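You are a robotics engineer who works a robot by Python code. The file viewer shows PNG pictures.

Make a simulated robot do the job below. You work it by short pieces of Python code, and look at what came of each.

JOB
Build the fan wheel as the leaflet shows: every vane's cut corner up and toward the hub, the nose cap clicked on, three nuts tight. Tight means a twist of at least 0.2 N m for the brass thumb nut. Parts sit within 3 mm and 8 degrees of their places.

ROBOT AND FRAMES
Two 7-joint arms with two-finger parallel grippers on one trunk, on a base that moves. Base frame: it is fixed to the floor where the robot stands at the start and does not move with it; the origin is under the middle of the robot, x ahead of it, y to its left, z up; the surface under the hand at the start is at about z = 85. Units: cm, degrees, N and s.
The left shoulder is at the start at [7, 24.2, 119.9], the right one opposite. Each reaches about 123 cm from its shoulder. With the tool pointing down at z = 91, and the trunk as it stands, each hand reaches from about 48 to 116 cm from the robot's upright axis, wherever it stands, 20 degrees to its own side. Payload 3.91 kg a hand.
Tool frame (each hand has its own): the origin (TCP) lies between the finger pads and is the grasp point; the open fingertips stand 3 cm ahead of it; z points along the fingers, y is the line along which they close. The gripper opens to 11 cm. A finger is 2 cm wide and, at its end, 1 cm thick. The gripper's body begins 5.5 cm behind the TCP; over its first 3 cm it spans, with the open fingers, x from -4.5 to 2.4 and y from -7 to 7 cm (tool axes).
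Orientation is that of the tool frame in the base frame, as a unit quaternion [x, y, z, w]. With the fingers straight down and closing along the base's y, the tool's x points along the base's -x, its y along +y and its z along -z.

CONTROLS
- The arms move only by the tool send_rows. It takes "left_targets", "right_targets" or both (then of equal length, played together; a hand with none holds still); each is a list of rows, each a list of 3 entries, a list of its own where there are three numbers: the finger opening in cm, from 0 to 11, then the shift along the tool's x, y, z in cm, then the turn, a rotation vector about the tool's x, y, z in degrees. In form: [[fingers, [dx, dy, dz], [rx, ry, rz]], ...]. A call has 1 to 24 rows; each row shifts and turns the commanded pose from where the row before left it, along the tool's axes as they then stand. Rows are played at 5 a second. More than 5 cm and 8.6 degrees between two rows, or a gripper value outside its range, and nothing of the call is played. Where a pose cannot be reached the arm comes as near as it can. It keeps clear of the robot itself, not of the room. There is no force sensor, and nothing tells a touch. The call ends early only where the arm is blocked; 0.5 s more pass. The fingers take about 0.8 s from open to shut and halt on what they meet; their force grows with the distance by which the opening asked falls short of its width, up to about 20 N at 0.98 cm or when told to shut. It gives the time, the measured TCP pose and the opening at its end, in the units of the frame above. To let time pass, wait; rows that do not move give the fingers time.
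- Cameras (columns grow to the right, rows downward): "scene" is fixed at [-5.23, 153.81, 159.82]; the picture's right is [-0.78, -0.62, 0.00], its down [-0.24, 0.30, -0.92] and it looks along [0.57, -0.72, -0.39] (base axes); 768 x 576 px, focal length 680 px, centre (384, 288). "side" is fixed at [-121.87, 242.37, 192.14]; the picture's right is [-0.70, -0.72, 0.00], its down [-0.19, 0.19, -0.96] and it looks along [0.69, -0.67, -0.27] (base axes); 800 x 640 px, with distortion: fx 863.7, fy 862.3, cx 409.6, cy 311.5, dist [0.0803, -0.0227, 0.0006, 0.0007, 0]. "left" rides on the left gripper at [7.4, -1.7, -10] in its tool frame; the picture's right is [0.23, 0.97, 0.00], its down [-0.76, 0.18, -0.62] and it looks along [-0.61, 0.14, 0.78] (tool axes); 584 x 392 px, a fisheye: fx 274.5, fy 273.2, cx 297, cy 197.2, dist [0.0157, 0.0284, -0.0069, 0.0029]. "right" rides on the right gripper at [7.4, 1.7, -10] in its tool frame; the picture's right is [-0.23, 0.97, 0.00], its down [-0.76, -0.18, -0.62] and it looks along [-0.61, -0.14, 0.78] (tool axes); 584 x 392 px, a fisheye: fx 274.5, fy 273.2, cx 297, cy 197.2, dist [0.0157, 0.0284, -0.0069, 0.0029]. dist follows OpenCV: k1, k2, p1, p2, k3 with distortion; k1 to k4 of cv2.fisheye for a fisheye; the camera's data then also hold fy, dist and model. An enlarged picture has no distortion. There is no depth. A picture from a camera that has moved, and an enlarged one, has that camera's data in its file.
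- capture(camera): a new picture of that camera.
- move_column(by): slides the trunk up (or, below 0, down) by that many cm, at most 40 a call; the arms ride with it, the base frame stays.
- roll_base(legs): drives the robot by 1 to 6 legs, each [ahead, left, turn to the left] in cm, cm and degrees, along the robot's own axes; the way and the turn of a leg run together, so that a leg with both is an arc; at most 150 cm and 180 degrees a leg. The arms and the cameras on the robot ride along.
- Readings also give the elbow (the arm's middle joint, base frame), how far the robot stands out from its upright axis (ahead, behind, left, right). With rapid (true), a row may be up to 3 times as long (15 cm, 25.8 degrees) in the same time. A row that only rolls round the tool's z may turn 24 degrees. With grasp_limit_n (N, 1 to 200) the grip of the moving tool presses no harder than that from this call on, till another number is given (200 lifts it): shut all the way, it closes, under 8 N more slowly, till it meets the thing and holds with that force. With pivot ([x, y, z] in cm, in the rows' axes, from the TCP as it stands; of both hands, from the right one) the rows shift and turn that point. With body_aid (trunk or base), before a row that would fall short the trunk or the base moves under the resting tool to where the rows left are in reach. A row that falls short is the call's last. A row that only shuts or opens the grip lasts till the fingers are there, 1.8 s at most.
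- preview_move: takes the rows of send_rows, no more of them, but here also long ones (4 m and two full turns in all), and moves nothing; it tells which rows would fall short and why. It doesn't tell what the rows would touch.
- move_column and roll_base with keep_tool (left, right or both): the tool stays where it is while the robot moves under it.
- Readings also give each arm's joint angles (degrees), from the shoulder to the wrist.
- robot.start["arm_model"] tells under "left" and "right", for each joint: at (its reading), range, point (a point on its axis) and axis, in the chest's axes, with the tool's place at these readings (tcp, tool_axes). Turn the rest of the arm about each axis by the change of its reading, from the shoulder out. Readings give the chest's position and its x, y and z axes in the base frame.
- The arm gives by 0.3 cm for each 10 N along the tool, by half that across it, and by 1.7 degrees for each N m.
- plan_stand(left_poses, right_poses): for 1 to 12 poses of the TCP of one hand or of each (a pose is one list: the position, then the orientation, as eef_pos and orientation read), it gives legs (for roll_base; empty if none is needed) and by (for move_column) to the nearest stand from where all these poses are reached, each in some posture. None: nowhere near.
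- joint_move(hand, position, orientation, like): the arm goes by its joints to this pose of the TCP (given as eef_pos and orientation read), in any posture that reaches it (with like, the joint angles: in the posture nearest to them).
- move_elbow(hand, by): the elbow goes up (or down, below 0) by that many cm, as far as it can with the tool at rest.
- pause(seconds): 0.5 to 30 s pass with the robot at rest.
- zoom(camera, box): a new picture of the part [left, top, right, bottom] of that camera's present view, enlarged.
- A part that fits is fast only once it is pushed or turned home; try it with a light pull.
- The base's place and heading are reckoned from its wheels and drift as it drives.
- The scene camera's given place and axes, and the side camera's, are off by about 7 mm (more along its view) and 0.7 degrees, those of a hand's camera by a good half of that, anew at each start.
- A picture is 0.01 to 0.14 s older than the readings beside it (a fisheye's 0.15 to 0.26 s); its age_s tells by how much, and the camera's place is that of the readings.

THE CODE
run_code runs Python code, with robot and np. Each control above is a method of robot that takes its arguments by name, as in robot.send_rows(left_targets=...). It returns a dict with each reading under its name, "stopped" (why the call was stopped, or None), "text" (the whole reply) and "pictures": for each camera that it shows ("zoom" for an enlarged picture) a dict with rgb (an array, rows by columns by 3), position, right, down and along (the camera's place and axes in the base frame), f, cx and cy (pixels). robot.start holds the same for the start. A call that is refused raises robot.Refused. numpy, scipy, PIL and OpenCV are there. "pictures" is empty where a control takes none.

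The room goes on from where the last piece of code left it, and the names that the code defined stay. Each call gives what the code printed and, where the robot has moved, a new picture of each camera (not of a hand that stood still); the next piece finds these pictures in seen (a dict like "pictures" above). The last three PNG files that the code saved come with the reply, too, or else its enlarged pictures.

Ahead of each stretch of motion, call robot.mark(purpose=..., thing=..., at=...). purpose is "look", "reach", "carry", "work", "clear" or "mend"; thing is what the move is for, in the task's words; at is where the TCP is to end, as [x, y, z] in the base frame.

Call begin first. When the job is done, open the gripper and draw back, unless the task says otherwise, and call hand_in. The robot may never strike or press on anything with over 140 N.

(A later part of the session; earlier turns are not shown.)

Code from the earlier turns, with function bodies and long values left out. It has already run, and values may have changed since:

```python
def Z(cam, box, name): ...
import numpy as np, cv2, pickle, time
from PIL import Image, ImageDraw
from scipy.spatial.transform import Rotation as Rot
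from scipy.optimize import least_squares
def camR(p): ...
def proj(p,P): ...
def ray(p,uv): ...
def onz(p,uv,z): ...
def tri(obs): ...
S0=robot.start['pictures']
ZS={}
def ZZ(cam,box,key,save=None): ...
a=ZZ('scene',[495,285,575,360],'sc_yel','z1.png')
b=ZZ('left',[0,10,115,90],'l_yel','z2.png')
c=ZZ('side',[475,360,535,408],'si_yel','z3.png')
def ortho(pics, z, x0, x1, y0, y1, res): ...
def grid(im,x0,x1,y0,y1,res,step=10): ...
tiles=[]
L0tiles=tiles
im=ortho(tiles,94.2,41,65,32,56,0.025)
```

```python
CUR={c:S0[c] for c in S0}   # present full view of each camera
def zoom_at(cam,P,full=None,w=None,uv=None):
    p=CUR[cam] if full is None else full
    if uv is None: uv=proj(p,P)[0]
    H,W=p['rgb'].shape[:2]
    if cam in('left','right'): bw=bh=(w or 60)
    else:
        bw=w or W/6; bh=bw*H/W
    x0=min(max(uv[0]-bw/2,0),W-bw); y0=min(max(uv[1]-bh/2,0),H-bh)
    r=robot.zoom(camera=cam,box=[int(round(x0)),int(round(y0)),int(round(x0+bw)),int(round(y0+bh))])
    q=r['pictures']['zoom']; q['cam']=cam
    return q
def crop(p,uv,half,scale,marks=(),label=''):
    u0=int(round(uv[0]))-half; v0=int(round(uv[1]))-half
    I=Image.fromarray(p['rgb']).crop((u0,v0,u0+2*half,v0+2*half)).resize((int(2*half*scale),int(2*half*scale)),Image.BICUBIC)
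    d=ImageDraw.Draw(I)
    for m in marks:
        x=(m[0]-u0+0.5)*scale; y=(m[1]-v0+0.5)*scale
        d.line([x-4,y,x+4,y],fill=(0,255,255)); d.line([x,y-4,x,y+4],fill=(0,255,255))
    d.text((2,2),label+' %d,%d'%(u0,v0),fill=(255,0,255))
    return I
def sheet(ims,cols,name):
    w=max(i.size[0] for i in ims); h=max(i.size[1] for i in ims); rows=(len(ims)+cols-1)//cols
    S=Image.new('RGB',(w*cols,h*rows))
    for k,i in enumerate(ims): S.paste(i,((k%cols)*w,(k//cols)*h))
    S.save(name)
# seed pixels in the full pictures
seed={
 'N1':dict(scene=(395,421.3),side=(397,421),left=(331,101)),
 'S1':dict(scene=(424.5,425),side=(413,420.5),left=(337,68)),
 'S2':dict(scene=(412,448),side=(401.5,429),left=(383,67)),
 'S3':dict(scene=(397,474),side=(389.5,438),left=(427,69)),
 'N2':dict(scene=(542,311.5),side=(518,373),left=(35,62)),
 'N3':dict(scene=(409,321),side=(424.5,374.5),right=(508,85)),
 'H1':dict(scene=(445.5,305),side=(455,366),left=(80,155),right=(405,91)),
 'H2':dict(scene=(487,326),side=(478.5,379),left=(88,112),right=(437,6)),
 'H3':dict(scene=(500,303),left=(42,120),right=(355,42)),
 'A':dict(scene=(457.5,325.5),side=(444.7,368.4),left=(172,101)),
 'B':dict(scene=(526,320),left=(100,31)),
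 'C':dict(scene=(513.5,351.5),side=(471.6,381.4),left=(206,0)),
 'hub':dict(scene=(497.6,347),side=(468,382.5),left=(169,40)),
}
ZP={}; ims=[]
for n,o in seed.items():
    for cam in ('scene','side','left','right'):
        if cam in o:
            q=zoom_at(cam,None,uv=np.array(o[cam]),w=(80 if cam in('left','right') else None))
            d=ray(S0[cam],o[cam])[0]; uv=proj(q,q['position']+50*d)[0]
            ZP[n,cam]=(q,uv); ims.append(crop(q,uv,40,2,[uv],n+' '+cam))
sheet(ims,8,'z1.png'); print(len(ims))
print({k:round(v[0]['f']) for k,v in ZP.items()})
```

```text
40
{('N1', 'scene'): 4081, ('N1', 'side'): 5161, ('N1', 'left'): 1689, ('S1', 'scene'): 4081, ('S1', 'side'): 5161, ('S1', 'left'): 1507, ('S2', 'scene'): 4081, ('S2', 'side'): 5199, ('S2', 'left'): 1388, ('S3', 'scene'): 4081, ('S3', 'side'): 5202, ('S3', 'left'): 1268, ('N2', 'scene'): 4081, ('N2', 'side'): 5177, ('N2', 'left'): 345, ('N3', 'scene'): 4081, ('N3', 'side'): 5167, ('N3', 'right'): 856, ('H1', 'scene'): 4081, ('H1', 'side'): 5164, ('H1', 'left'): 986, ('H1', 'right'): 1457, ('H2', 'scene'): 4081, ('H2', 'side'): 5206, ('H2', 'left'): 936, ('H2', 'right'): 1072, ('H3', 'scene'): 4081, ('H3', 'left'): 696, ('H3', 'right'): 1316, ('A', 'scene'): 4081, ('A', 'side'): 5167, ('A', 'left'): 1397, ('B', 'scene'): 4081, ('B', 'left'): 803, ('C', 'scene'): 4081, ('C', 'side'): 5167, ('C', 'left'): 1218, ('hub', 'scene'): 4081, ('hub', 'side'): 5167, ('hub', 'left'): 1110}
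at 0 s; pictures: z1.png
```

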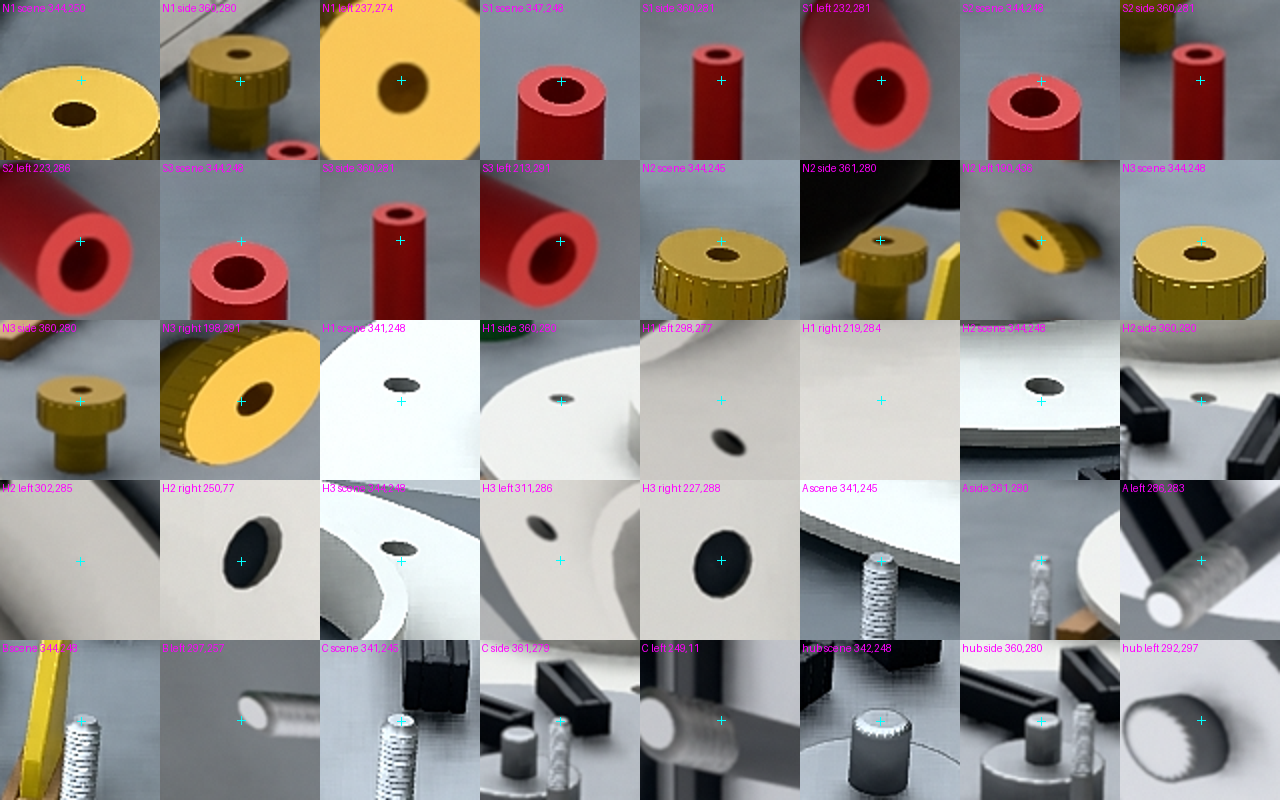

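```python
keys=list(ZP.keys())
rd=[(74,114),(239,54),(403,88),(561,90),(718,54),(880,96),(1034.5,102),(1199,54),
(84,263),(239,272),(399,214),(552,259),(722,254),(882,241),(1031,242),(1199,253),
(81,390),(255,398),(402,385),(561,398),(729,442),None,(1044,386),(1203,398),
None,(252,552),(399,549),(541,528),(722,564),(880,556),(1041,557),(1164,608),
(85,718),(252,714),(400,718),(559,719),(657,721),(882,718),(1043,719),(1152,738)]
OBS=[]  # (name, cam, shot, pic-pose, ray in cam frame, sigma angle)
SHOT={}
def addobs(n,cam,shot,p,uv,spx=0.7):
    d=ray(p,uv)[0]@camR(p)
    SHOT.setdefault((cam,shot),(np.array(p['position'],float),camR(p)))
    sig=spx/p['f']*(d[2] if 'model' not in p else 1)
    OBS.append((n,cam,shot,d,max(sig,1.5e-4)))
for k,(key,r) in enumerate(zip(keys,rd)):
    if r is None: continue
    q,uv=ZP[key]; u0=int(round(uv[0]))-40; v0=int(round(uv[1]))-40
    u=u0+(r[0]-(k%8)*160+0.5)/2-0.5; v=v0+(r[1]-(k//8)*160+0.5)/2-0.5
    addobs(key[0],key[1],0,q,(u,v))
addobs('H1','right',0,ZS['r_ring'],(282,392)); addobs('H2','left',0,ZS['l_ring'],(388,268))
addobs('Cb','scene',0,ZS['sc_wheel'],(459,410),1.5);addobs('Cb','side',0,ZS['si_wheel'],(370,268),1.5);addobs('Cb','left',0,ZS['l_wheel'],(459,155),1.5)
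def BA(OBS,init=None,verbose=True,same_z=(),shot_sig=(0.08,0.1)):
    cams=['scene','side','left','right']
    shots=sorted({(o[1],o[2]) for o in OBS if o[1] in('left','right')},key=str)
    names=sorted({o[0] for o in OBS})
    P0=[]
    for n in names:
        A=np.zeros((3,3)); b=np.zeros(3)
        for o in OBS:
            if o[0]==n:
                C,R=SHOT[o[1],o[2]]; d=R@o[3]; M=np.eye(3)-np.outer(d,d); A+=M; b+=M@C
        P0.append(np.linalg.solve(A+1e-6*np.eye(3),b+1e-6*np.array([55,40,90])))
    nc=len(cams); ns=len(shots)
    x0=np.r_[np.zeros(6*nc+6*ns),np.ravel(P0)]
    sg={'scene':(0.6,0.6),'side':(0.6,0.6),'left':(0.3,0.3),'right':(0.3,0.3)}
    ni={n:i for i,n in enumerate(names)}
    def poses(x):
        out={}
        for (cam,s) in {(o[1],o[2]) for o in OBS}:
            C,R=SHOT[cam,s]; d=x[6*cams.index(cam):][:6]
            if (cam,s) in shots:
                e=x[6*nc+6*shots.index((cam,s)):][:6]; C=C+e[:3]; R=Rot.from_rotvec(np.radians(e[3:])).as_matrix()@R
            out[cam,s]=(C+R@d[:3],R@Rot.from_rotvec(np.radians(d[3:])).as_matrix())
        return out
    def res(x):
        P=x[6*nc+6*ns:].reshape(-1,3); po=poses(x); r=[]
        for n,cam,s,d,sig in OBS:
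            C,R=po[cam,s]; q=(P[ni[n]]-C)@R; q/=np.linalg.norm(q); r+=list((q-d)/sig)
        for i,c in enumerate(cams): r+=list(x[6*i:6*i+3]/sg[c][0])+list(x[6*i+3:6*i+6]/sg[c][1])
        for i in range(ns): e=x[6*nc+6*i:][:6]; r+=list(e[:3]/shot_sig[0])+list(e[3:]/shot_sig[1])
        for g in same_z:
            g=[n for n in g if n in ni]
            for n in g[1:]: r.append((P[ni[n],2]-P[ni[g[0]],2])/0.01)
        return np.array(r)
    s=least_squares(res,x0,loss='soft_l1',f_scale=3)
    x=s.x; P={n:x[6*nc+6*ns:].reshape(-1,3)[i] for n,i in ni.items()}
    D={c:x[6*i:6*i+6] for i,c in enumerate(cams)}
    cov=np.linalg.pinv(s.jac.T@s.jac); sd=np.sqrt(np.diag(cov))
    if verbose:
        for i,c in enumerate(cams): print(c,D[c],'sd',sd[6*i:6*i+6])
        r=res(x)[:3*len(OBS)].reshape(-1,3); e=np.linalg.norm(r,axis=1)
        print('rms',np.sqrt((e**2).mean()),[(OBS[i][:3],round(e[i],1)) for i in np.argsort(-e)[:5]])
    return P,D,poses(x),{sh:x[6*nc+6*i:][:6] for i,sh in enumerate(shots)}
PT,DC,PO,SE=BA(OBS,same_z=[('A','B','C'),('N1','N2','N3'),('S1','S2','S3')])
for n,v in PT.items(): print(n,v)
```

```text
scene [ 0.478 -0.173  1.113 -0.119  0.038  0.111] sd [0.284 0.255 0.328 0.075 0.11  0.119]
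side [-0.341  0.218 -0.306  0.082  0.519 -0.177] sd [0.491 0.371 0.56  0.072 0.107 0.12 ]
left [ 0.27   0.084  0.004 -0.     0.165 -0.559] sd [0.237 0.228 0.216 0.184 0.133 0.145]
right [-0.144  0.001 -0.044 -0.007 -0.065 -0.011] sd [0.26  0.257 0.236 0.269 0.238 0.184]
rms 0.4784325000830803 [(('hub', 'left', 0), np.float64(1.1)), (('hub', 'side', 0), np.float64(1.1)), (('B', 'scene', 0), np.float64(1.1)), (('B', 'left', 0), np.float64(0.9)), (('hub', 'scene', 0), np.float64(0.9))]
A [60.738 45.541 98.902]
B [50.936 34.588 98.901]
C [46.346 48.598 98.905]
Cb [46.318 48.568 93.099]
H1 [82.58  16.271 87.338]
H2 [68.247 19.477 86.774]
H3 [72.668  5.425 86.742]
N1 [58.714 69.202 88.475]
N2 [59.36   8.179 88.475]
N3 [82.156 32.942 88.476]
S1 [52.759 68.182 90.074]
S2 [50.424 75.296 90.073]
S3 [48.104 82.42  90.075]
hub [52.681 42.845 95.433]
at 0 s; pictures: none, as the robot has not moved
```

```python
def fix(p,cam=None,shot=None):
    cam=cam or p['cam']; q=dict(p); C=np.array(p['position'],float); R=camR(p); d=DC[cam]
    if shot is not None and (cam,shot) in SE:
        e=SE[cam,shot]; C=C+e[:3]; R=Rot.from_rotvec(np.radians(e[3:])).as_matrix()@R
    C=C+R@d[:3]; R=R@Rot.from_rotvec(np.radians(d[3:])).as_matrix()
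    q['position']=C; q['right'],q['down'],q['along']=R.T; q['cam']=cam
    return q
def look(cam,P,w=None,shot=None):
    full=fix(CUR[cam],cam,shot)
    return fix(zoom_at(cam,P,full=full,w=w),cam,shot)
def gcrop(p,P,half,scale,label='',step=10,lines=(),pts=()):
    uv=proj(p,P)[0]; u0=int(round(uv[0]))-half; v0=int(round(uv[1]))-half
    I=Image.fromarray(p['rgb']).crop((u0,v0,u0+2*half,v0+2*half)).resize((int(2*half*scale),int(2*half*scale)),Image.BICUBIC)
    d=ImageDraw.Draw(I)
    f=lambda m:((m[0]-u0+0.5)*scale-0.5,(m[1]-v0+0.5)*scale-0.5)
    for L in lines:
        w=proj(p,L); d.line([f(m) for m in w],fill=(0,255,255))
    for m in (proj(p,pts) if len(pts) else []):
        x,y=f(m); d.line([x-4,y,x+4,y],fill=(255,0,255)); d.line([x,y-4,x,y+4],fill=(255,0,255))
    d.text((2,2),label,fill=(255,0,255))
    I.back=lambda x,y:np.array([(x+0.5)/scale-0.5+u0,(y+0.5)/scale-0.5+v0]); I.pic=p
    return I
Pb=[40.3,79.3,88]
G=[gcrop(look('scene',Pb),Pb,130,2.4,'scene'),gcrop(look('side',Pb),Pb,80,3.9,'side')]
sheet(G,2,'z1.png')
Py=[51,21.5,88]
G2=[gcrop(look('scene',Py),Py,80,3.9,'scene'),gcrop(look('side',Py),Py,60,5.2,'side')]
sheet(G2,2,'z2.png')
Pc=[89.5,9.5,87.5]
G3=[gcrop(look('scene',Pc),Pc,70,3,'scene'),gcrop(look('side',Pc),Pc,70,3,'side'),gcrop(look('right',Pc,80,0),Pc,105,2,'right')]
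sheet(G3,3,'z3.png')
```

```text
at 0 s; pictures: z1.png, z2.png, z3.png
```

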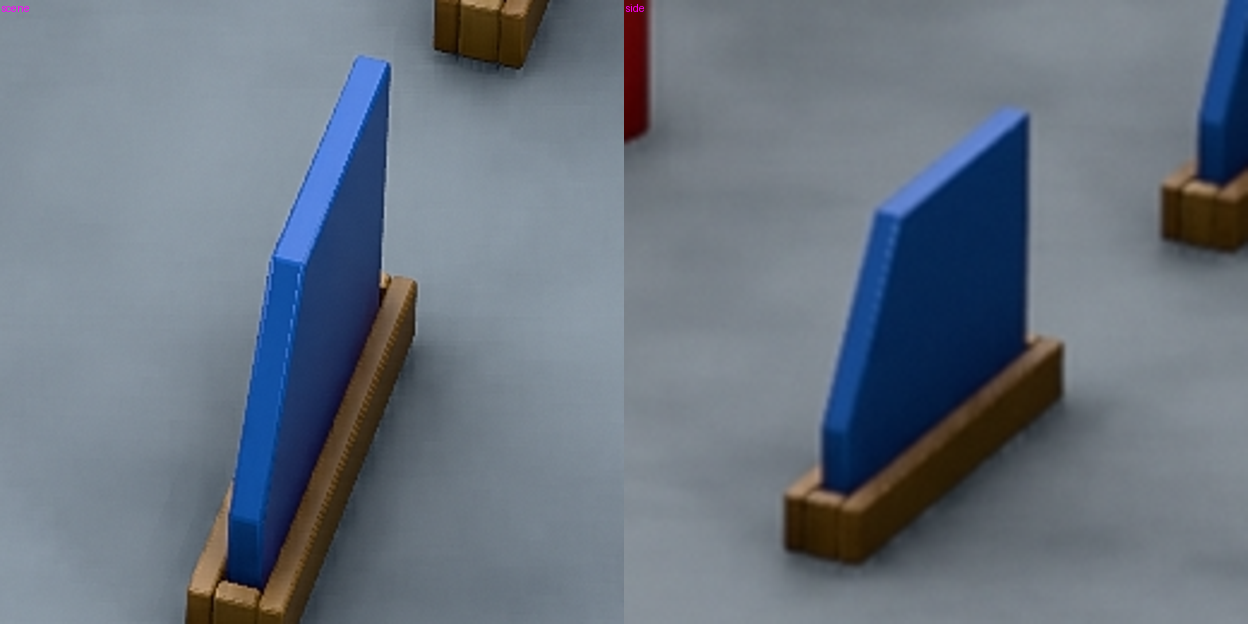

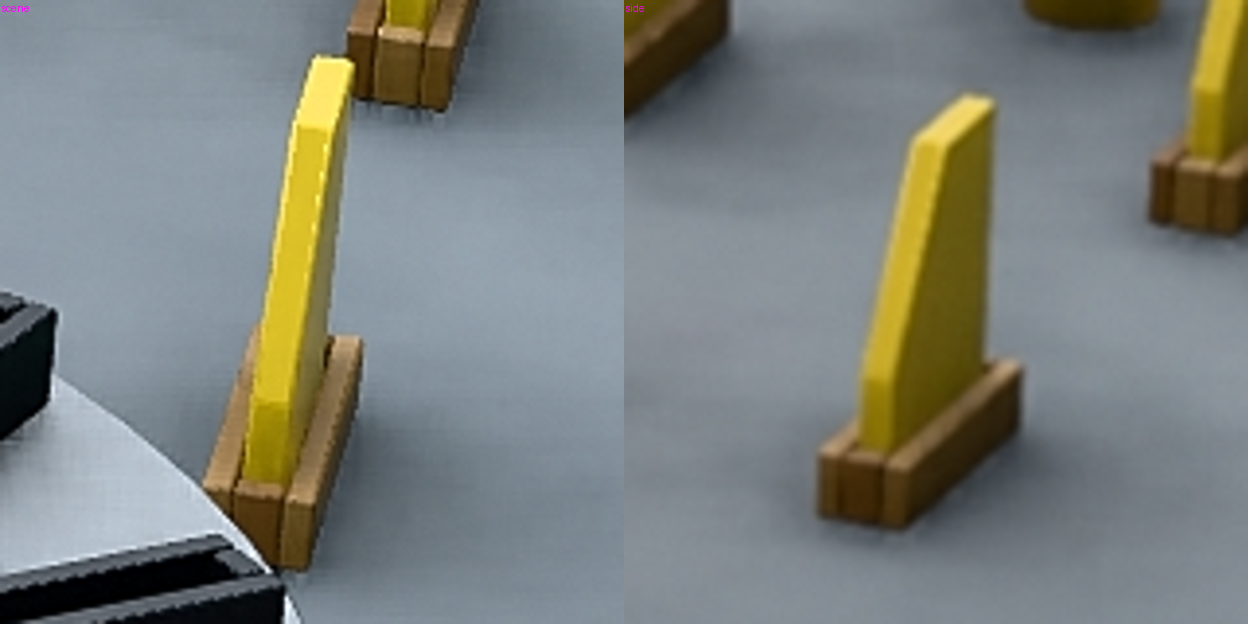

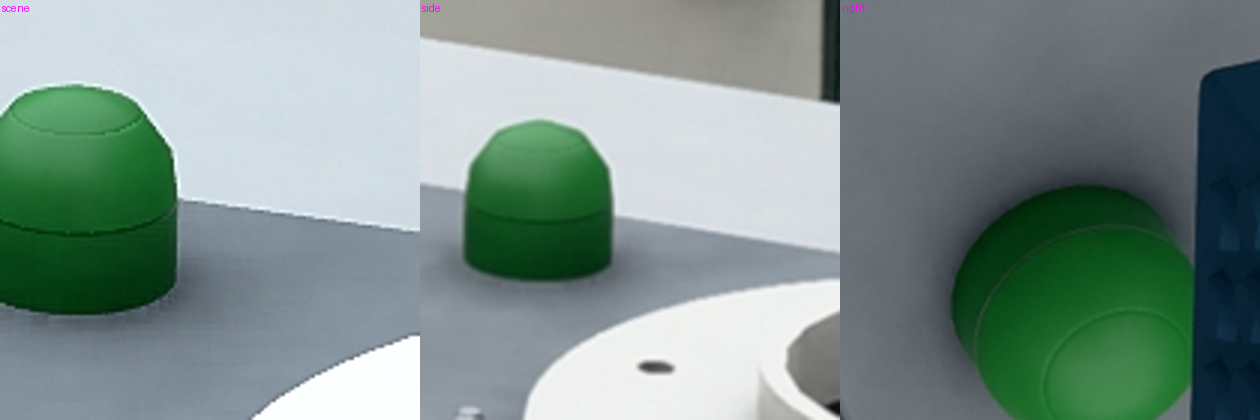

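```python
def T2(Gs,*pix): return tri([(g.pic,g.back(*p)) for g,p in zip(Gs,pix) if p is not None])
print('blue')
for a,b in [((358,56),(383,107)),((390,62),(405,112)),((272,258),(251,210)),((305,263),(279,214)),((229,516),(198,426)),((262,520),(224,429)),((417,281),(440,343)),((415,333),(439,395))]:
    print(T2(G,a,b))
print('yellow')
for a,b in [((315,56),(342,95)),((355,60),(372,100)),((294,124),(288,140)),((333,128),(318,144)),((251,399),(238,377)),((291,402),(269,381)),((364,338),(400,363)),((311,503),(285,468)),((308,571),(283,529)),((204,486),(194,451))]:
    print(T2(G2,a,b))
print('cap')
print(T2(G3,(77,110),(119,137),(1120-840,372)))
print(T2(G3,(77,85),(119,120),None))
for g,w in ((G3[1],612-464),): print('diam',w/3/g.pic['f']*((np.array([90.8,8.8,87])-g.pic['position'])@g.pic['along']))
```

```text
blue
(array([40.96, 77.46, 89.98]), [0.02582133804395067, 0.025821338043943598])
(array([40.602, 77.405, 90.023]), [0.0028109559859427194, 0.002810955985940871])
(array([39.827, 80.895, 90.025]), [0.012359863864490487, 0.012359863864486256])
(array([39.508, 80.733, 90.02 ]), [0.018009207091111576, 0.018009207091120173])
(array([39.397, 82.224, 87.702]), [0.014697660480457796, 0.014697660480406207])
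(array([39.071, 82.092, 87.731]), [0.009792828738025398, 0.009792828738027459])
(array([40.414, 76.929, 86.818]), [0.0021500060370694867, 0.0021500060370430825])
(array([40.387, 76.963, 86.133]), [0.003401419035368732, 0.0034014190353587877])
yellow
(array([51.897, 20.009, 89.94 ]), [0.012983078558229706, 0.012983078558187495])
(array([51.511, 19.957, 89.982]), [0.00011339225349739551, 0.00011339225352140314])
(array([51.363, 21.607, 89.978]), [0.007999955086961455, 0.007999955086919098])
(array([50.994, 21.54 , 90.017]), [0.013892147679351928, 0.013892147679338288])
(array([50.996, 22.801, 87.605]), [0.0006005205023576057, 0.0006005205023783276])
(array([50.632, 22.707, 87.642]), [0.01076379542496458, 0.010763795424998297])
(array([51.291, 19.55 , 86.84 ]), [0.0009992610491440848, 0.00099926104913514])
(array([50.245, 22.873, 86.757]), [0.0074906604723534035, 0.007490660472362008])
(array([50.155, 22.983, 86.094]), [0.01045829973504301, 0.010458299735014834])
(array([51.153, 23.331, 86.831]), [0.0035214251640833657, 0.003521425164116542])
cap
(array([91.58 , 10.107, 88.776]), [0.025273246603552884, 0.052455081839787455, 0.06450756558175294])
(array([91.533, 10.222, 89.235]), [0.02905239951285492, 0.029052399512836])
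diam 3.153743358006139
at 0 s; pictures: none, as the robot has not moved
```

```python
from scipy.spatial import ConvexHull
from scipy.ndimage import map_coordinates, gaussian_filter
def member(rgb,kind):
    a=rgb.astype(np.float32); R,Gc,B=a[...,0],a[...,1],a[...,2]; s=R+Gc+B+30
    if kind=='dark': return -(R+Gc+B)/765*1.5
    if kind=='light': return (R+Gc+B)/765*1.5
    if kind=='blue': return (B-R)/s*1.5
    if kind=='yellow': return (0.3*R+0.7*Gc-B)/s*2
    if kind=='red': return (R-Gc)/s*1.2
    if kind=='green': return (Gc-0.5*(R+B))/s*2
    if kind=='any': return (R+Gc+B)/765*1.5
def getm(p,kind):
    c=p.setdefault('_m',{})
    if kind not in c: c[kind]=gaussian_filter(member(p['rgb'],kind),0.8)
    return c[kind]
def box(c,ang,L,W,z0,z1):
    u=np.array([np.cos(np.radians(ang)),np.sin(np.radians(ang))]); v=np.array([-u[1],u[0]])
    return np.array([[*(np.array(c[:2])+a*L/2*u+b*W/2*v),z] for z in(z0,z1) for a in(-1,1) for b in(-1,1)])
def cyl(c,rz,n=48):
    t=np.arange(n)*2*np.pi/n
    return np.vstack([np.c_[c[0]+r*np.cos(t),c[1]+r*np.sin(t),np.full(n,z)] for r,z in rz])
def samples(p,bodies,rng_cm,thr=0.03,step=4,mask=None):
    out=[]; H,W=p['rgb'].shape[:2]
    for bi,bd in enumerate(bodies):
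        V,kind=bd[0],bd[1]; opt=bd[2] if len(bd)>2 else {}
        dep=(V-p['position'])@p['along']
        if dep.min()<1: continue
        uv=proj(p,V)
        if uv[:,0].max()<0 or uv[:,0].min()>W or uv[:,1].max()<0 or uv[:,1].min()>H: continue
        h=ConvexHull(uv).vertices; M=getm(p,kind); cen=uv[h].mean(0)
        rng=max(2.5,rng_cm*p['f']/dep.mean()); ss=np.arange(-rng,rng+0.01,0.5)
        acc=0
        for i,j in zip(h,np.roll(h,-1)):
            if 'skip' in opt and opt['skip'](i,j): continue
            e=uv[j]-uv[i]; L=np.linalg.norm(e)
            if L<1e-6: continue
            n=np.array([e[1],-e[0]])/L
            if n@(uv[i]-cen)<0: n=-n
            if len(V)>20:
                k=int((acc+L)//step-acc//step); acc+=L
                if k==0: continue
                ts=(np.arange(k)+0.5)/k
            else:
                if L<6: continue
                k=max(1,int((L-4)/step)); ts=(2+(np.arange(k)+0.5)/k*(L-4))/L
            for t in ts:
                m=uv[i]+t*e; X=m[None]+ss[:,None]*n
                if X.min()<1 or X[:,0].max()>W-2 or X[:,1].max()>H-2: continue
                if mask is not None and mask(p,V[i]*(1-t)+V[j]*t,m): continue
                v=map_coordinates(M,[X[:,1],X[:,0]],order=1); g=-(v[2:]-v[:-2])
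                if kind=='any': g=np.abs(g)
                a=int(np.argmax(g))
                if g[a]<thr or a==0 or a==len(g)-1: continue
                lo=a;hi=a
                while lo>0 and g[lo-1]>0.5*g[a]: lo-=1
                while hi<len(g)-1 and g[hi+1]>0.5*g[a]: hi+=1
                w=g[lo:hi+1]-0.45*g[a]; s=(ss[1:-1][lo:hi+1]*w).sum()/w.sum()
                out.append((bi,i,j,t,m[0]+s*n[0],m[1]+s*n[1],n[0],n[1]))
    return np.array(out).reshape(-1,8)
def sres(p,bodies,S):
    off=np.cumsum([0]+[len(b[0]) for b in bodies]); V=np.vstack([b[0] for b in bodies])
    o=off[S[:,0].astype(int)]; t=S[:,3:4]
    X=V[o+S[:,1].astype(int)]*(1-t)+V[o+S[:,2].astype(int)]*t
    return ((proj(p,X)-S[:,4:6])*S[:,6:8]).sum(1)
def shift_pic(p,d):
    q=dict(p); q['position']=p['position']+d; return q
def efit(model,x0,pics,sig=None,rngs=(0.3,0.15,0.08,0.06),thr=0.03,mask=None,verbose=True):
    x0=np.array(x0,float); x=x0.copy(); sig=np.full(len(x),1e3) if sig is None else np.array(sig,float)
    fr=sig>0
    for rg in rngs:
        B=model(x); SS=[samples(p,B,rg,thr,mask=mask) for p in pics]
        def f(y):
            z=x.copy(); z[fr]=y; B=model(z)
            return np.concatenate([sres(p,B,S) for p,S in zip(pics,SS) if len(S)]+[(y-x0[fr])/sig[fr]*3])
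        s=least_squares(f,x[fr],loss='cauchy',f_scale=max(1.0,rg*10)); x[fr]=s.x
    r=f(s.x)[:-fr.sum()]
    if verbose: print('n',[len(S) for S in SS],'med|r| %.2f'%np.median(np.abs(r)),'inl %.2f'%np.mean(np.abs(r)<1.5))
    return x
def overlay(p,bodies,P=None,half=None,scale=1.0,label=''):
    lines=[]
    for b in bodies:
        V=b[0]
        if ((V-p['position'])@p['along']).min()<1: continue
        h=ConvexHull(proj(p,V)).vertices; lines.append(V[np.r_[h,h[0]]])
    H,W=p['rgb'].shape[:2]
    if P is None: P=p['position']+30*ray(p,(W/2,H/2))[0]; half=max(H,W)//2
    return gcrop(p,P,half,scale,label,lines=lines)
def pol(r,a): return r*np.array([np.cos(np.radians(a)),np.sin(np.radians(a))])
# wheel params: cx,cy,z0,phi(stud A), r1,a1,s1,L1, r2,a2,s2,L2, W,H
def slots(w):
    out=[]
    for k in range(6):
        a=w[3]+w[5]+60*k; out.append((w[:2]+pol(w[4],a),a+w[6],w[7]))
    for k in range(6):
        a=w[3]+w[9]+60*k; out.append((w[:2]+pol(w[8],a),a+w[10],w[11]))
    return out
def wheel_b(w): return [(box(c,a,L,w[12],w[2],w[2]+w[13]),'dark') for c,a,L in slots(w)]
pl=[fix(t,'left',0) for t in L0tiles]
im=ortho(pl,93.9,41,65,32,56,0.025); grid(im,41,65,32,56,0.025,2).save('z1.png')
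```

```text
at 0 s; pictures: z1.png
```

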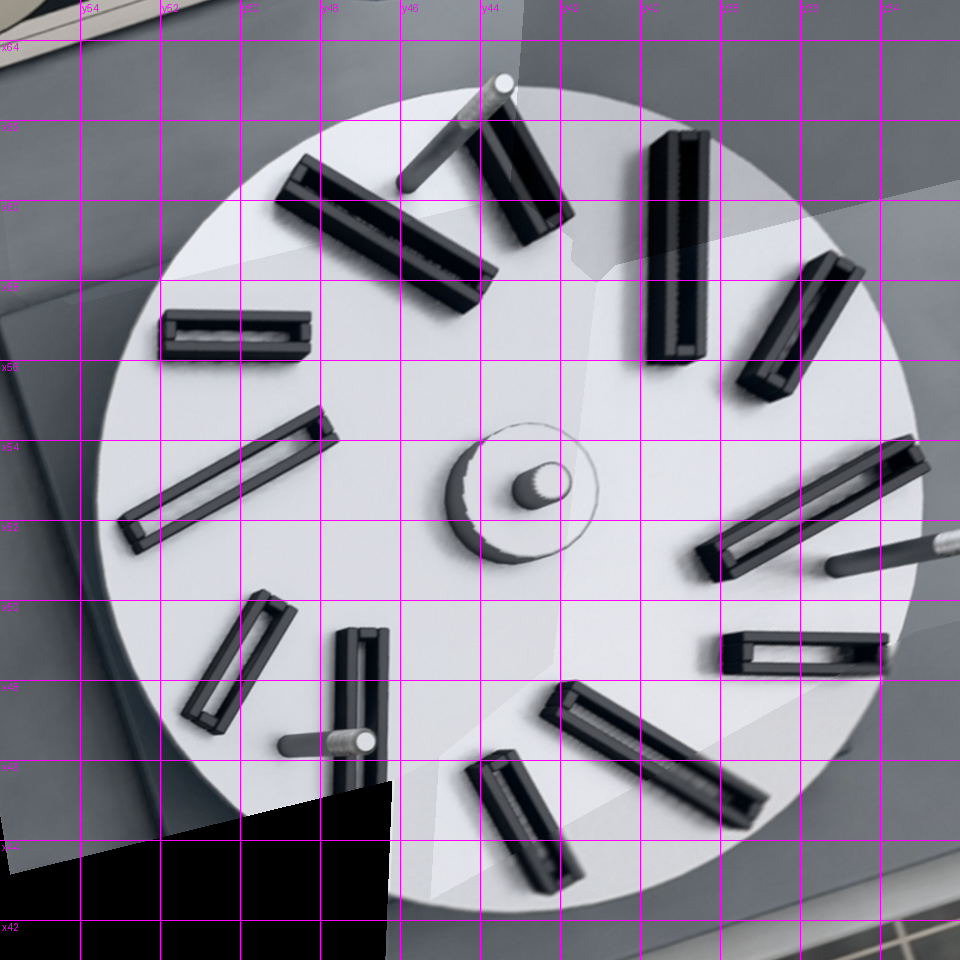

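```python
w0=[52.67,42.91,93.1,18.05,7.44,9,32.7,5.7,8.11,42.4,29.3,3.7,1.0,0.8]
pw=[look('left',[52.67+dx,42.91+dy,93.5],70,0) for dx,dy in((5,5),(5,-5),(-5,5),(-5,-5))]+[fix(ZS['sc_wheel']),look('side',[52.67,42.91,93.5])]
WH=efit(wheel_b,w0,pw,rngs=(0.15,0.1,0.06,0.05),thr=0.06); print(WH)
sheet([overlay(p,wheel_b(WH)) for p in pw[:4]],2,'z1.png')
overlay(pw[4],wheel_b(WH),scale=1.5).save('z2.png')
```

```text
n [523, 446, 422, 548, 611, 357] med|r| 0.20 inl 0.99
[52.691 42.886 93.079 18.206  7.378  8.983 31.91   5.638  8.242 42.656 28.224  3.64   1.057  0.932]
at 0 s; pictures: z1.png, z2.png
```

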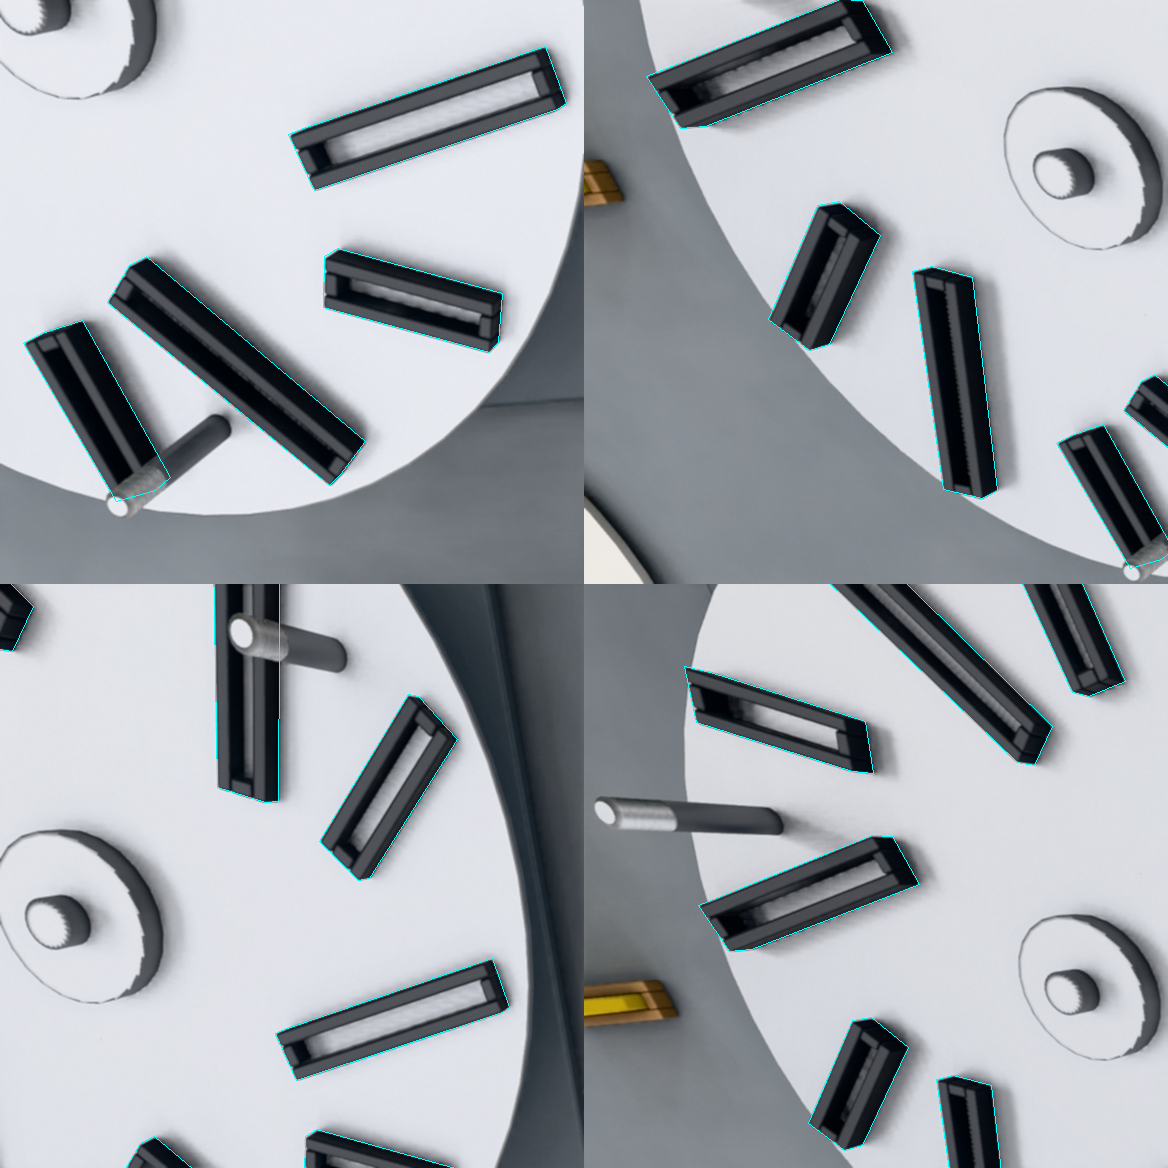

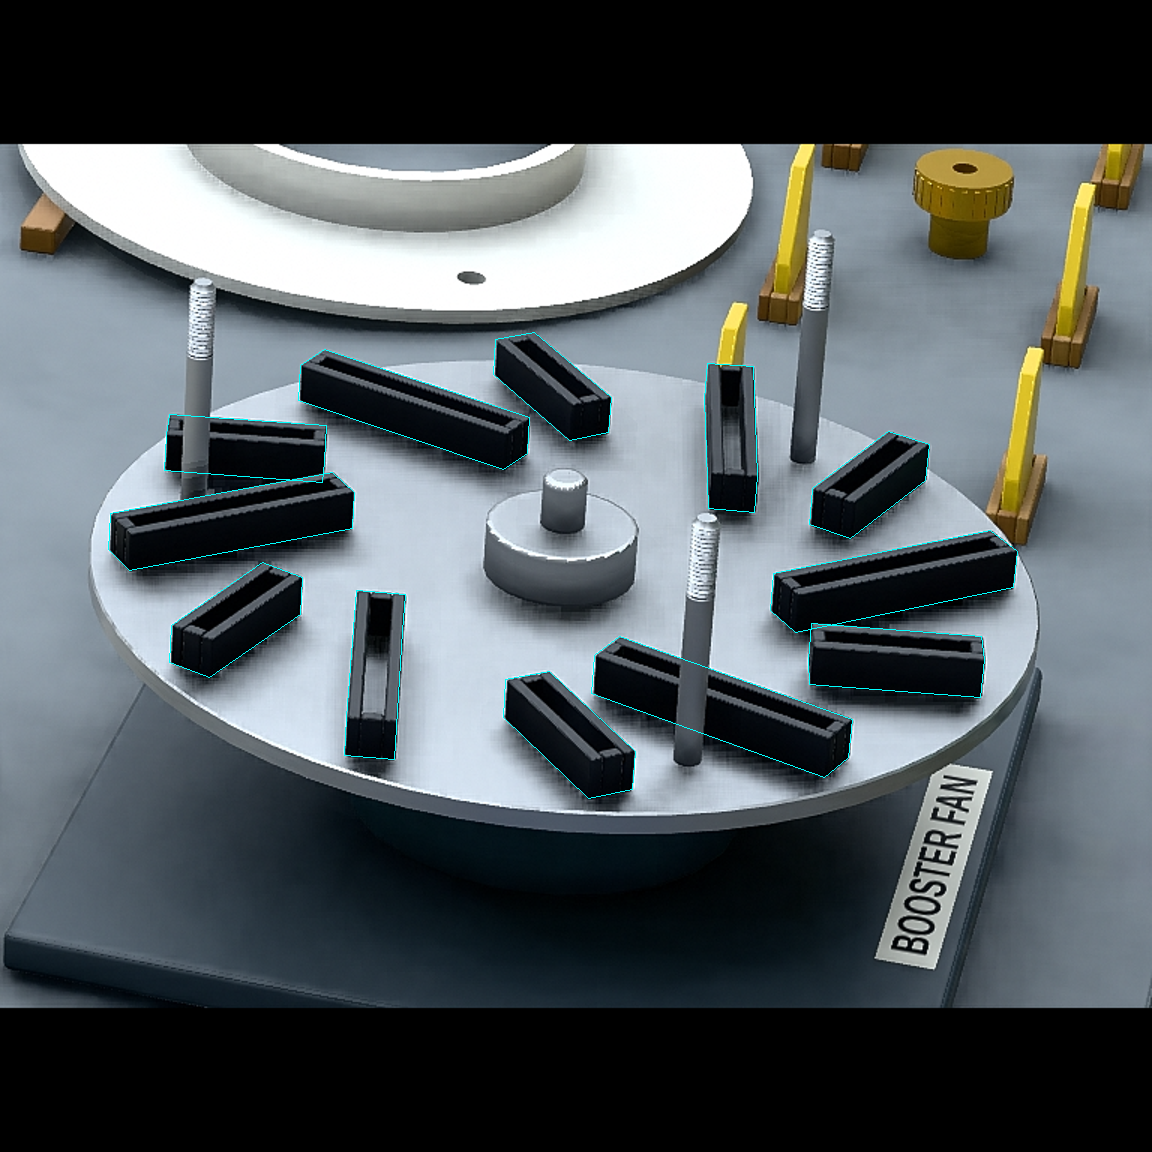

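```python
ZM=86.07
def vane_local(L,top,H=3.95,hl=1.6,T=0.4,zb=0.0):
    # local: +u toward the cut corner, origin bottom centre
    pr=[(-L/2,zb),(L/2,zb),(L/2,hl),(-L/2+top,H),(-L/2,H)]
    return np.array([[u,v,z] for v in(-T/2,T/2) for u,z in pr])
def place(V,c,ang,lean=0,pitch=0):
    R=Rot.from_euler('ZXY',[ang,lean,pitch],degrees=True).as_matrix(); return V@R.T+np.array(c)
skipb=lambda i,j:(i%5<2 and j%5<2)
def vane_b(x,dims):
    return [(place(vane_local(*dims[1:],zb=0.85),[x[0],x[1],ZM],x[2],x[3]),dims[0],{'skip':skipb})]
ang0=108.2; u0=pol(1,ang0); v0=pol(1,ang0+90)
b0=np.array([40.0,79.8])
BL=[b0-u0*10.5*i+v0*9*j for j in(0,1) for i in(0,1,2)]
# rough seeds from the scene picture
sc=fix(S0['scene'],'scene')
BL=[onz(sc,uv,ZM+3.95)[0][:2]+u0*2.5 for uv in[(453.5,471.5),(469,438),(480,409.7),(496.5,481.5),(507.5,446.5),(516.5,416.5)]]
print(np.array(BL))
sy=fix(ZS['sc_yel'])
YL=[onz(sy,uv,ZM+3.95)[0][:2]+u0*1.5 for uv in[(499,367),(544,226),(584,101),(247,328),(304,192),(356,70)]]
print(np.array(YL))
PB=[[look('scene',[*c,88]),look('side',[*c,88])]+([look('left',[*c,88],60,0)]) for c in BL]
PY=[[look('scene',[*c,88]),look('side',[*c,88]),look('left',[*c,88],60,0)] for c in YL]
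DB=('blue',5.0,3.6,3.95,1.6,0.4); DY=('yellow',3.0,1.65,3.95,1.6,0.4)
VB=[efit(lambda x:vane_b(x,DB),[*c,ang0,0],p,sig=[1,1,3,3],rngs=(0.5,0.3,0.12,0.08)) for c,p in zip(BL,PB)]
VY=[efit(lambda x:vane_b(x,DY),[*c,ang0,0],p,sig=[1,1,3,3],rngs=(0.4,0.25,0.12,0.08)) for c,p in zip(YL,PY)]
print(np.array(VB)); print(np.array(VY))
sheet([overlay(p,vane_b(x,DB),[x[0],x[1],88],110,1) for x,pp in zip(VB,PB) for p in pp],6,'z1.png')
sheet([overlay(p,vane_b(x,DY),[x[0],x[1],88],75,1.45) for x,pp in zip(VY,PY) for p in pp],6,'z2.png')
```

```text
[[40.987 78.09 ]
 [43.854 68.753]
 [46.947 59.909]
 [34.323 75.993]
 [37.429 66.805]
 [40.569 57.743]]
[[51.157 21.648]
 [54.427 11.645]
 [57.662  1.738]
 [58.29  23.913]
 [61.559 13.987]
 [64.806  4.041]]
n [25, 17, 41] med|r| 0.56 inl 0.86
n [69, 36, 61] med|r| 0.60 inl 0.97
n [58, 29, 73] med|r| 0.49 inl 0.94
n [76, 36, 0] med|r| 0.29 inl 1.00
n [35, 31, 0] med|r| 0.16 inl 0.95
n [2, 1, 0] med|r| 0.16 inl 1.00
n [34, 26, 58] med|r| 0.47 inl 1.00
n [31, 25, 24] med|r| 0.43 inl 1.00
n [33, 12, 25] med|r| 0.62 inl 1.00
n [17, 11, 55] med|r| 0.32 inl 1.00
n [36, 5, 50] med|r| 0.46 inl 1.00
n [35, 0, 12] med|r| 0.37 inl 0.96
[[ 41.065  78.422 108.545  -8.895]
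 [ 43.293  69.801 108.516   0.228]
 [ 46.548  59.849 108.268   0.298]
 [ 32.895  77.509 108.57   -0.297]
 [ 36.375  67.301 110.171  -1.409]
 [ 40.532  58.15  108.197  -0.006]]
[[ 51.219  21.489 108.184   0.034]
 [ 54.511  11.535 109.23   -0.815]
 [ 57.774   1.615 109.756  -1.181]
 [ 58.389  23.841 107.086  -0.652]
 [ 61.642  13.865 107.812  -0.825]
 [ 65.02    4.066 112.721  -3.945]]
at 0 s; pictures: z1.png, z2.png
```

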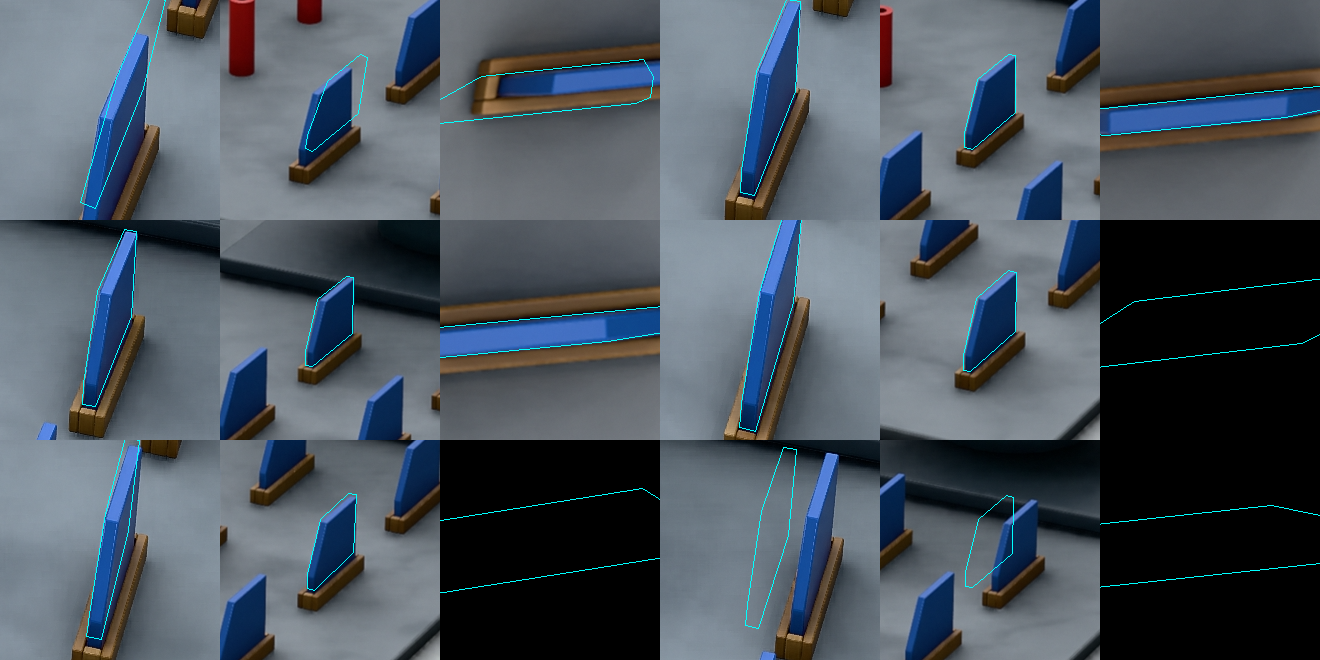

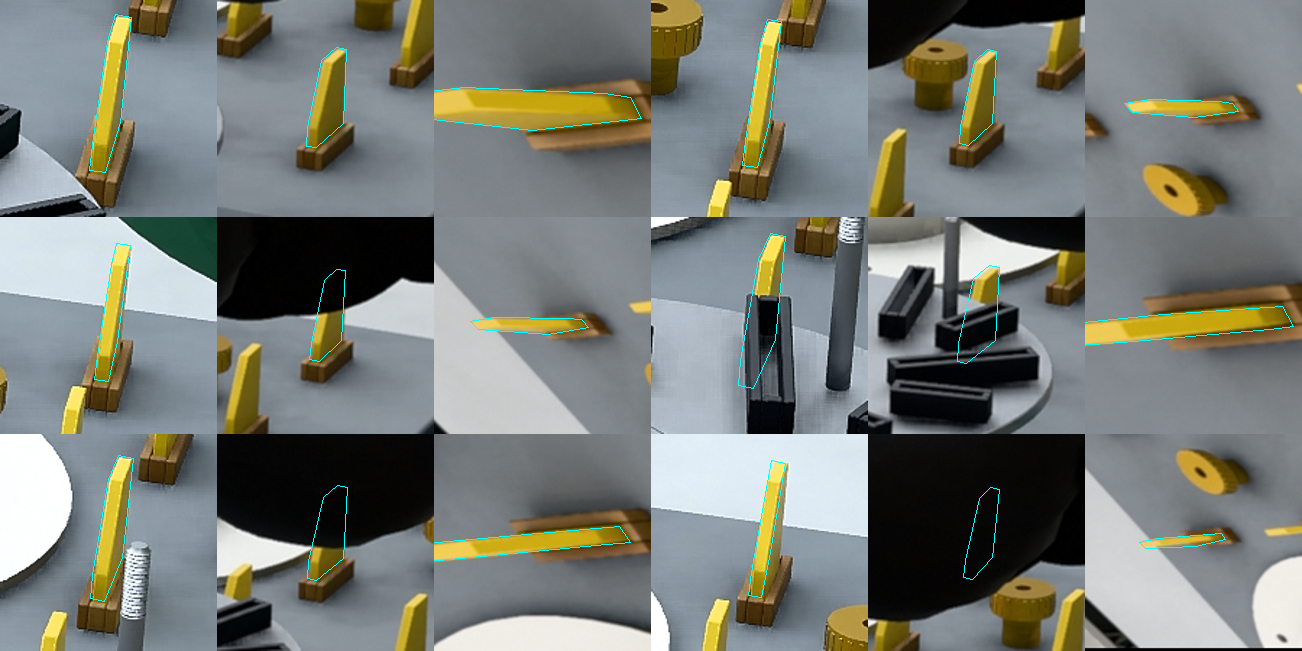

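```python
BL=[np.array([43.28,69.8])+u0*10.5*i+v0*7.5*j for j in(0,1) for i in(1,0,-1)]
PB=[[look('scene',[*c,88]),look('side',[*c,88])]+([look('left',[*c,88],70,0)] if k<3 else []) for k,c in enumerate(BL)]
VB=[efit(lambda x:vane_b(x,DB),[*c,ang0,0],p,sig=[1,1,1,1],rngs=(0.2,0.12,0.08)) for c,p in zip(BL,PB)]
YL=[np.array([51.22,21.49])-u0*10.5*i-v0*7.5*j for j in(0,1) for i in(0,1,2)]
VY=[efit(lambda x:vane_b(x,DY),[*c,ang0,0],p,sig=[1,1,.3,.3],rngs=(0.2,0.12,0.08)) for c,p in zip(YL,PY)]
print(np.array(VB)); print(np.array(VY))
def allv(d,V,D): 
    return [b for x in V for b in vane_b(x,(D[0],*d))]
print(efit(lambda d:allv(d,VB,DB),DB[1:],[p for pp in PB for p in pp],rngs=(0.1,0.08)))
print(efit(lambda d:allv(d,VY,DY),DY[1:],[p for pp in PY for p in pp],rngs=(0.1,0.08)))
ims=[]
def three(P,hand='left',w=60): return [look('scene',P),look('side',P),look(hand,P,w,0)]
SP=[]
for n in('S1','S2','S3'):
    pp=three(PT[n]-[0,0,2]); m=lambda x:[(cyl(x,[(x[2],x[3]),(x[2],x[4])]),'red')]
    x=efit(m,[*PT[n][:2],0.6,ZM,90.07],pp,rngs=(0.15,0.08)); print(n,x); SP.append(x)
    ims+=[overlay(p,m(x),PT[n]-[0,0,2],110,1) for p in pp]
pc=three([91.57,10.1,87.5],'right',80)
def cap_b(x): return [(cyl(x,[(x[2],x[3]),(x[2],x[3]+1.2),(x[4],x[3]+x[5]),(x[6],x[3]+x[7]),(0.01,x[3]+x[8])]),'green')]
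CAP=efit(cap_b,[91.57,10.1,1.6,ZM,1.5,2.1,1.0,2.7,3.15],pc,sig=[1,1,1,1,.2,.2,.2,.2,.2],rngs=(0.2,0.1,0.08)); print(CAP)
ims+=[overlay(p,cap_b(CAP),[91.57,10.1,87.5],110,1) for p in pc]
sheet(ims,6,'z1.png')
G=[gcrop(look(c,PT['N1']),PT['N1']-[0,0,1.2],75,4,c) for c in('scene','side')]; sheet(G,2,'z2.png')
G2=[gcrop(look(c,PT['hub']),PT['hub']-[0,0,1.2],75,4,c) for c in('scene','side')]; sheet(G2,2,'z3.png')
```

```text
n [76, 38, 47] med|r| 0.50 inl 1.00
n [69, 37, 53] med|r| 0.62 inl 0.97
n [60, 32, 63] med|r| 0.45 inl 0.96
n [78, 36] med|r| 0.24 inl 1.00
n [69, 35] med|r| 0.26 inl 1.00
n [62, 31] med|r| 0.26 inl 0.99
n [34, 26, 58] med|r| 0.45 inl 1.00
n [36, 26, 24] med|r| 0.47 inl 1.00
n [28, 12, 26] med|r| 0.48 inl 1.00
n [14, 11, 55] med|r| 0.29 inl 1.00
n [38, 6, 38] med|r| 0.35 inl 0.98
n [34, 0, 16] med|r| 0.35 inl 1.00
[[ 40.013  79.794 108.671   0.187]
 [ 43.297  69.795 108.579   0.143]
 [ 46.551  59.838 108.342   0.231]
 [ 32.887  77.507 108.519  -0.149]
 [ 36.148  67.539 108.526  -0.15 ]
 [ 39.457  57.464 108.547  -0.13 ]]
[[ 51.221  21.489 108.198   0.004]
 [ 54.461  11.551 108.265  -0.023]
 [ 57.688   1.647 108.225  -0.012]
 [ 58.384  23.84  107.073  -0.539]
 [ 61.586  13.867 108.269  -0.033]
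 [ 64.809   3.969 108.229  -0.017]]
n [233, 206, 45, 367, 203, 52, 240, 199, 60, 200, 200, 321, 201, 256, 205] med|r| 0.26 inl 0.98
[4.886 3.361 3.918 1.592 0.412]
n [184, 83, 179, 189, 79, 85, 188, 82, 114, 191, 78, 138, 186, 82, 229, 188, 79, 104] med|r| 0.24 inl 1.00
[2.885 1.259 3.981 1.681 0.389]
n [83, 47, 76] med|r| 0.48 inl 1.00
S1 [52.768 68.183  0.638 86.09  90.086]
n [87, 49, 79] med|r| 0.37 inl 1.00
S2 [50.436 75.301  0.632 86.081 90.096]
n [91, 51, 84] med|r| 0.39 inl 1.00
S3 [48.109 82.424  0.627 86.082 90.104]
n [45, 35, 83] med|r| 0.49 inl 0.98
[91.566 10.046  1.598 86.087  1.48   1.856  0.937  2.7    3.118]
at 0 s; pictures: z1.png, z2.png, z3.png
```

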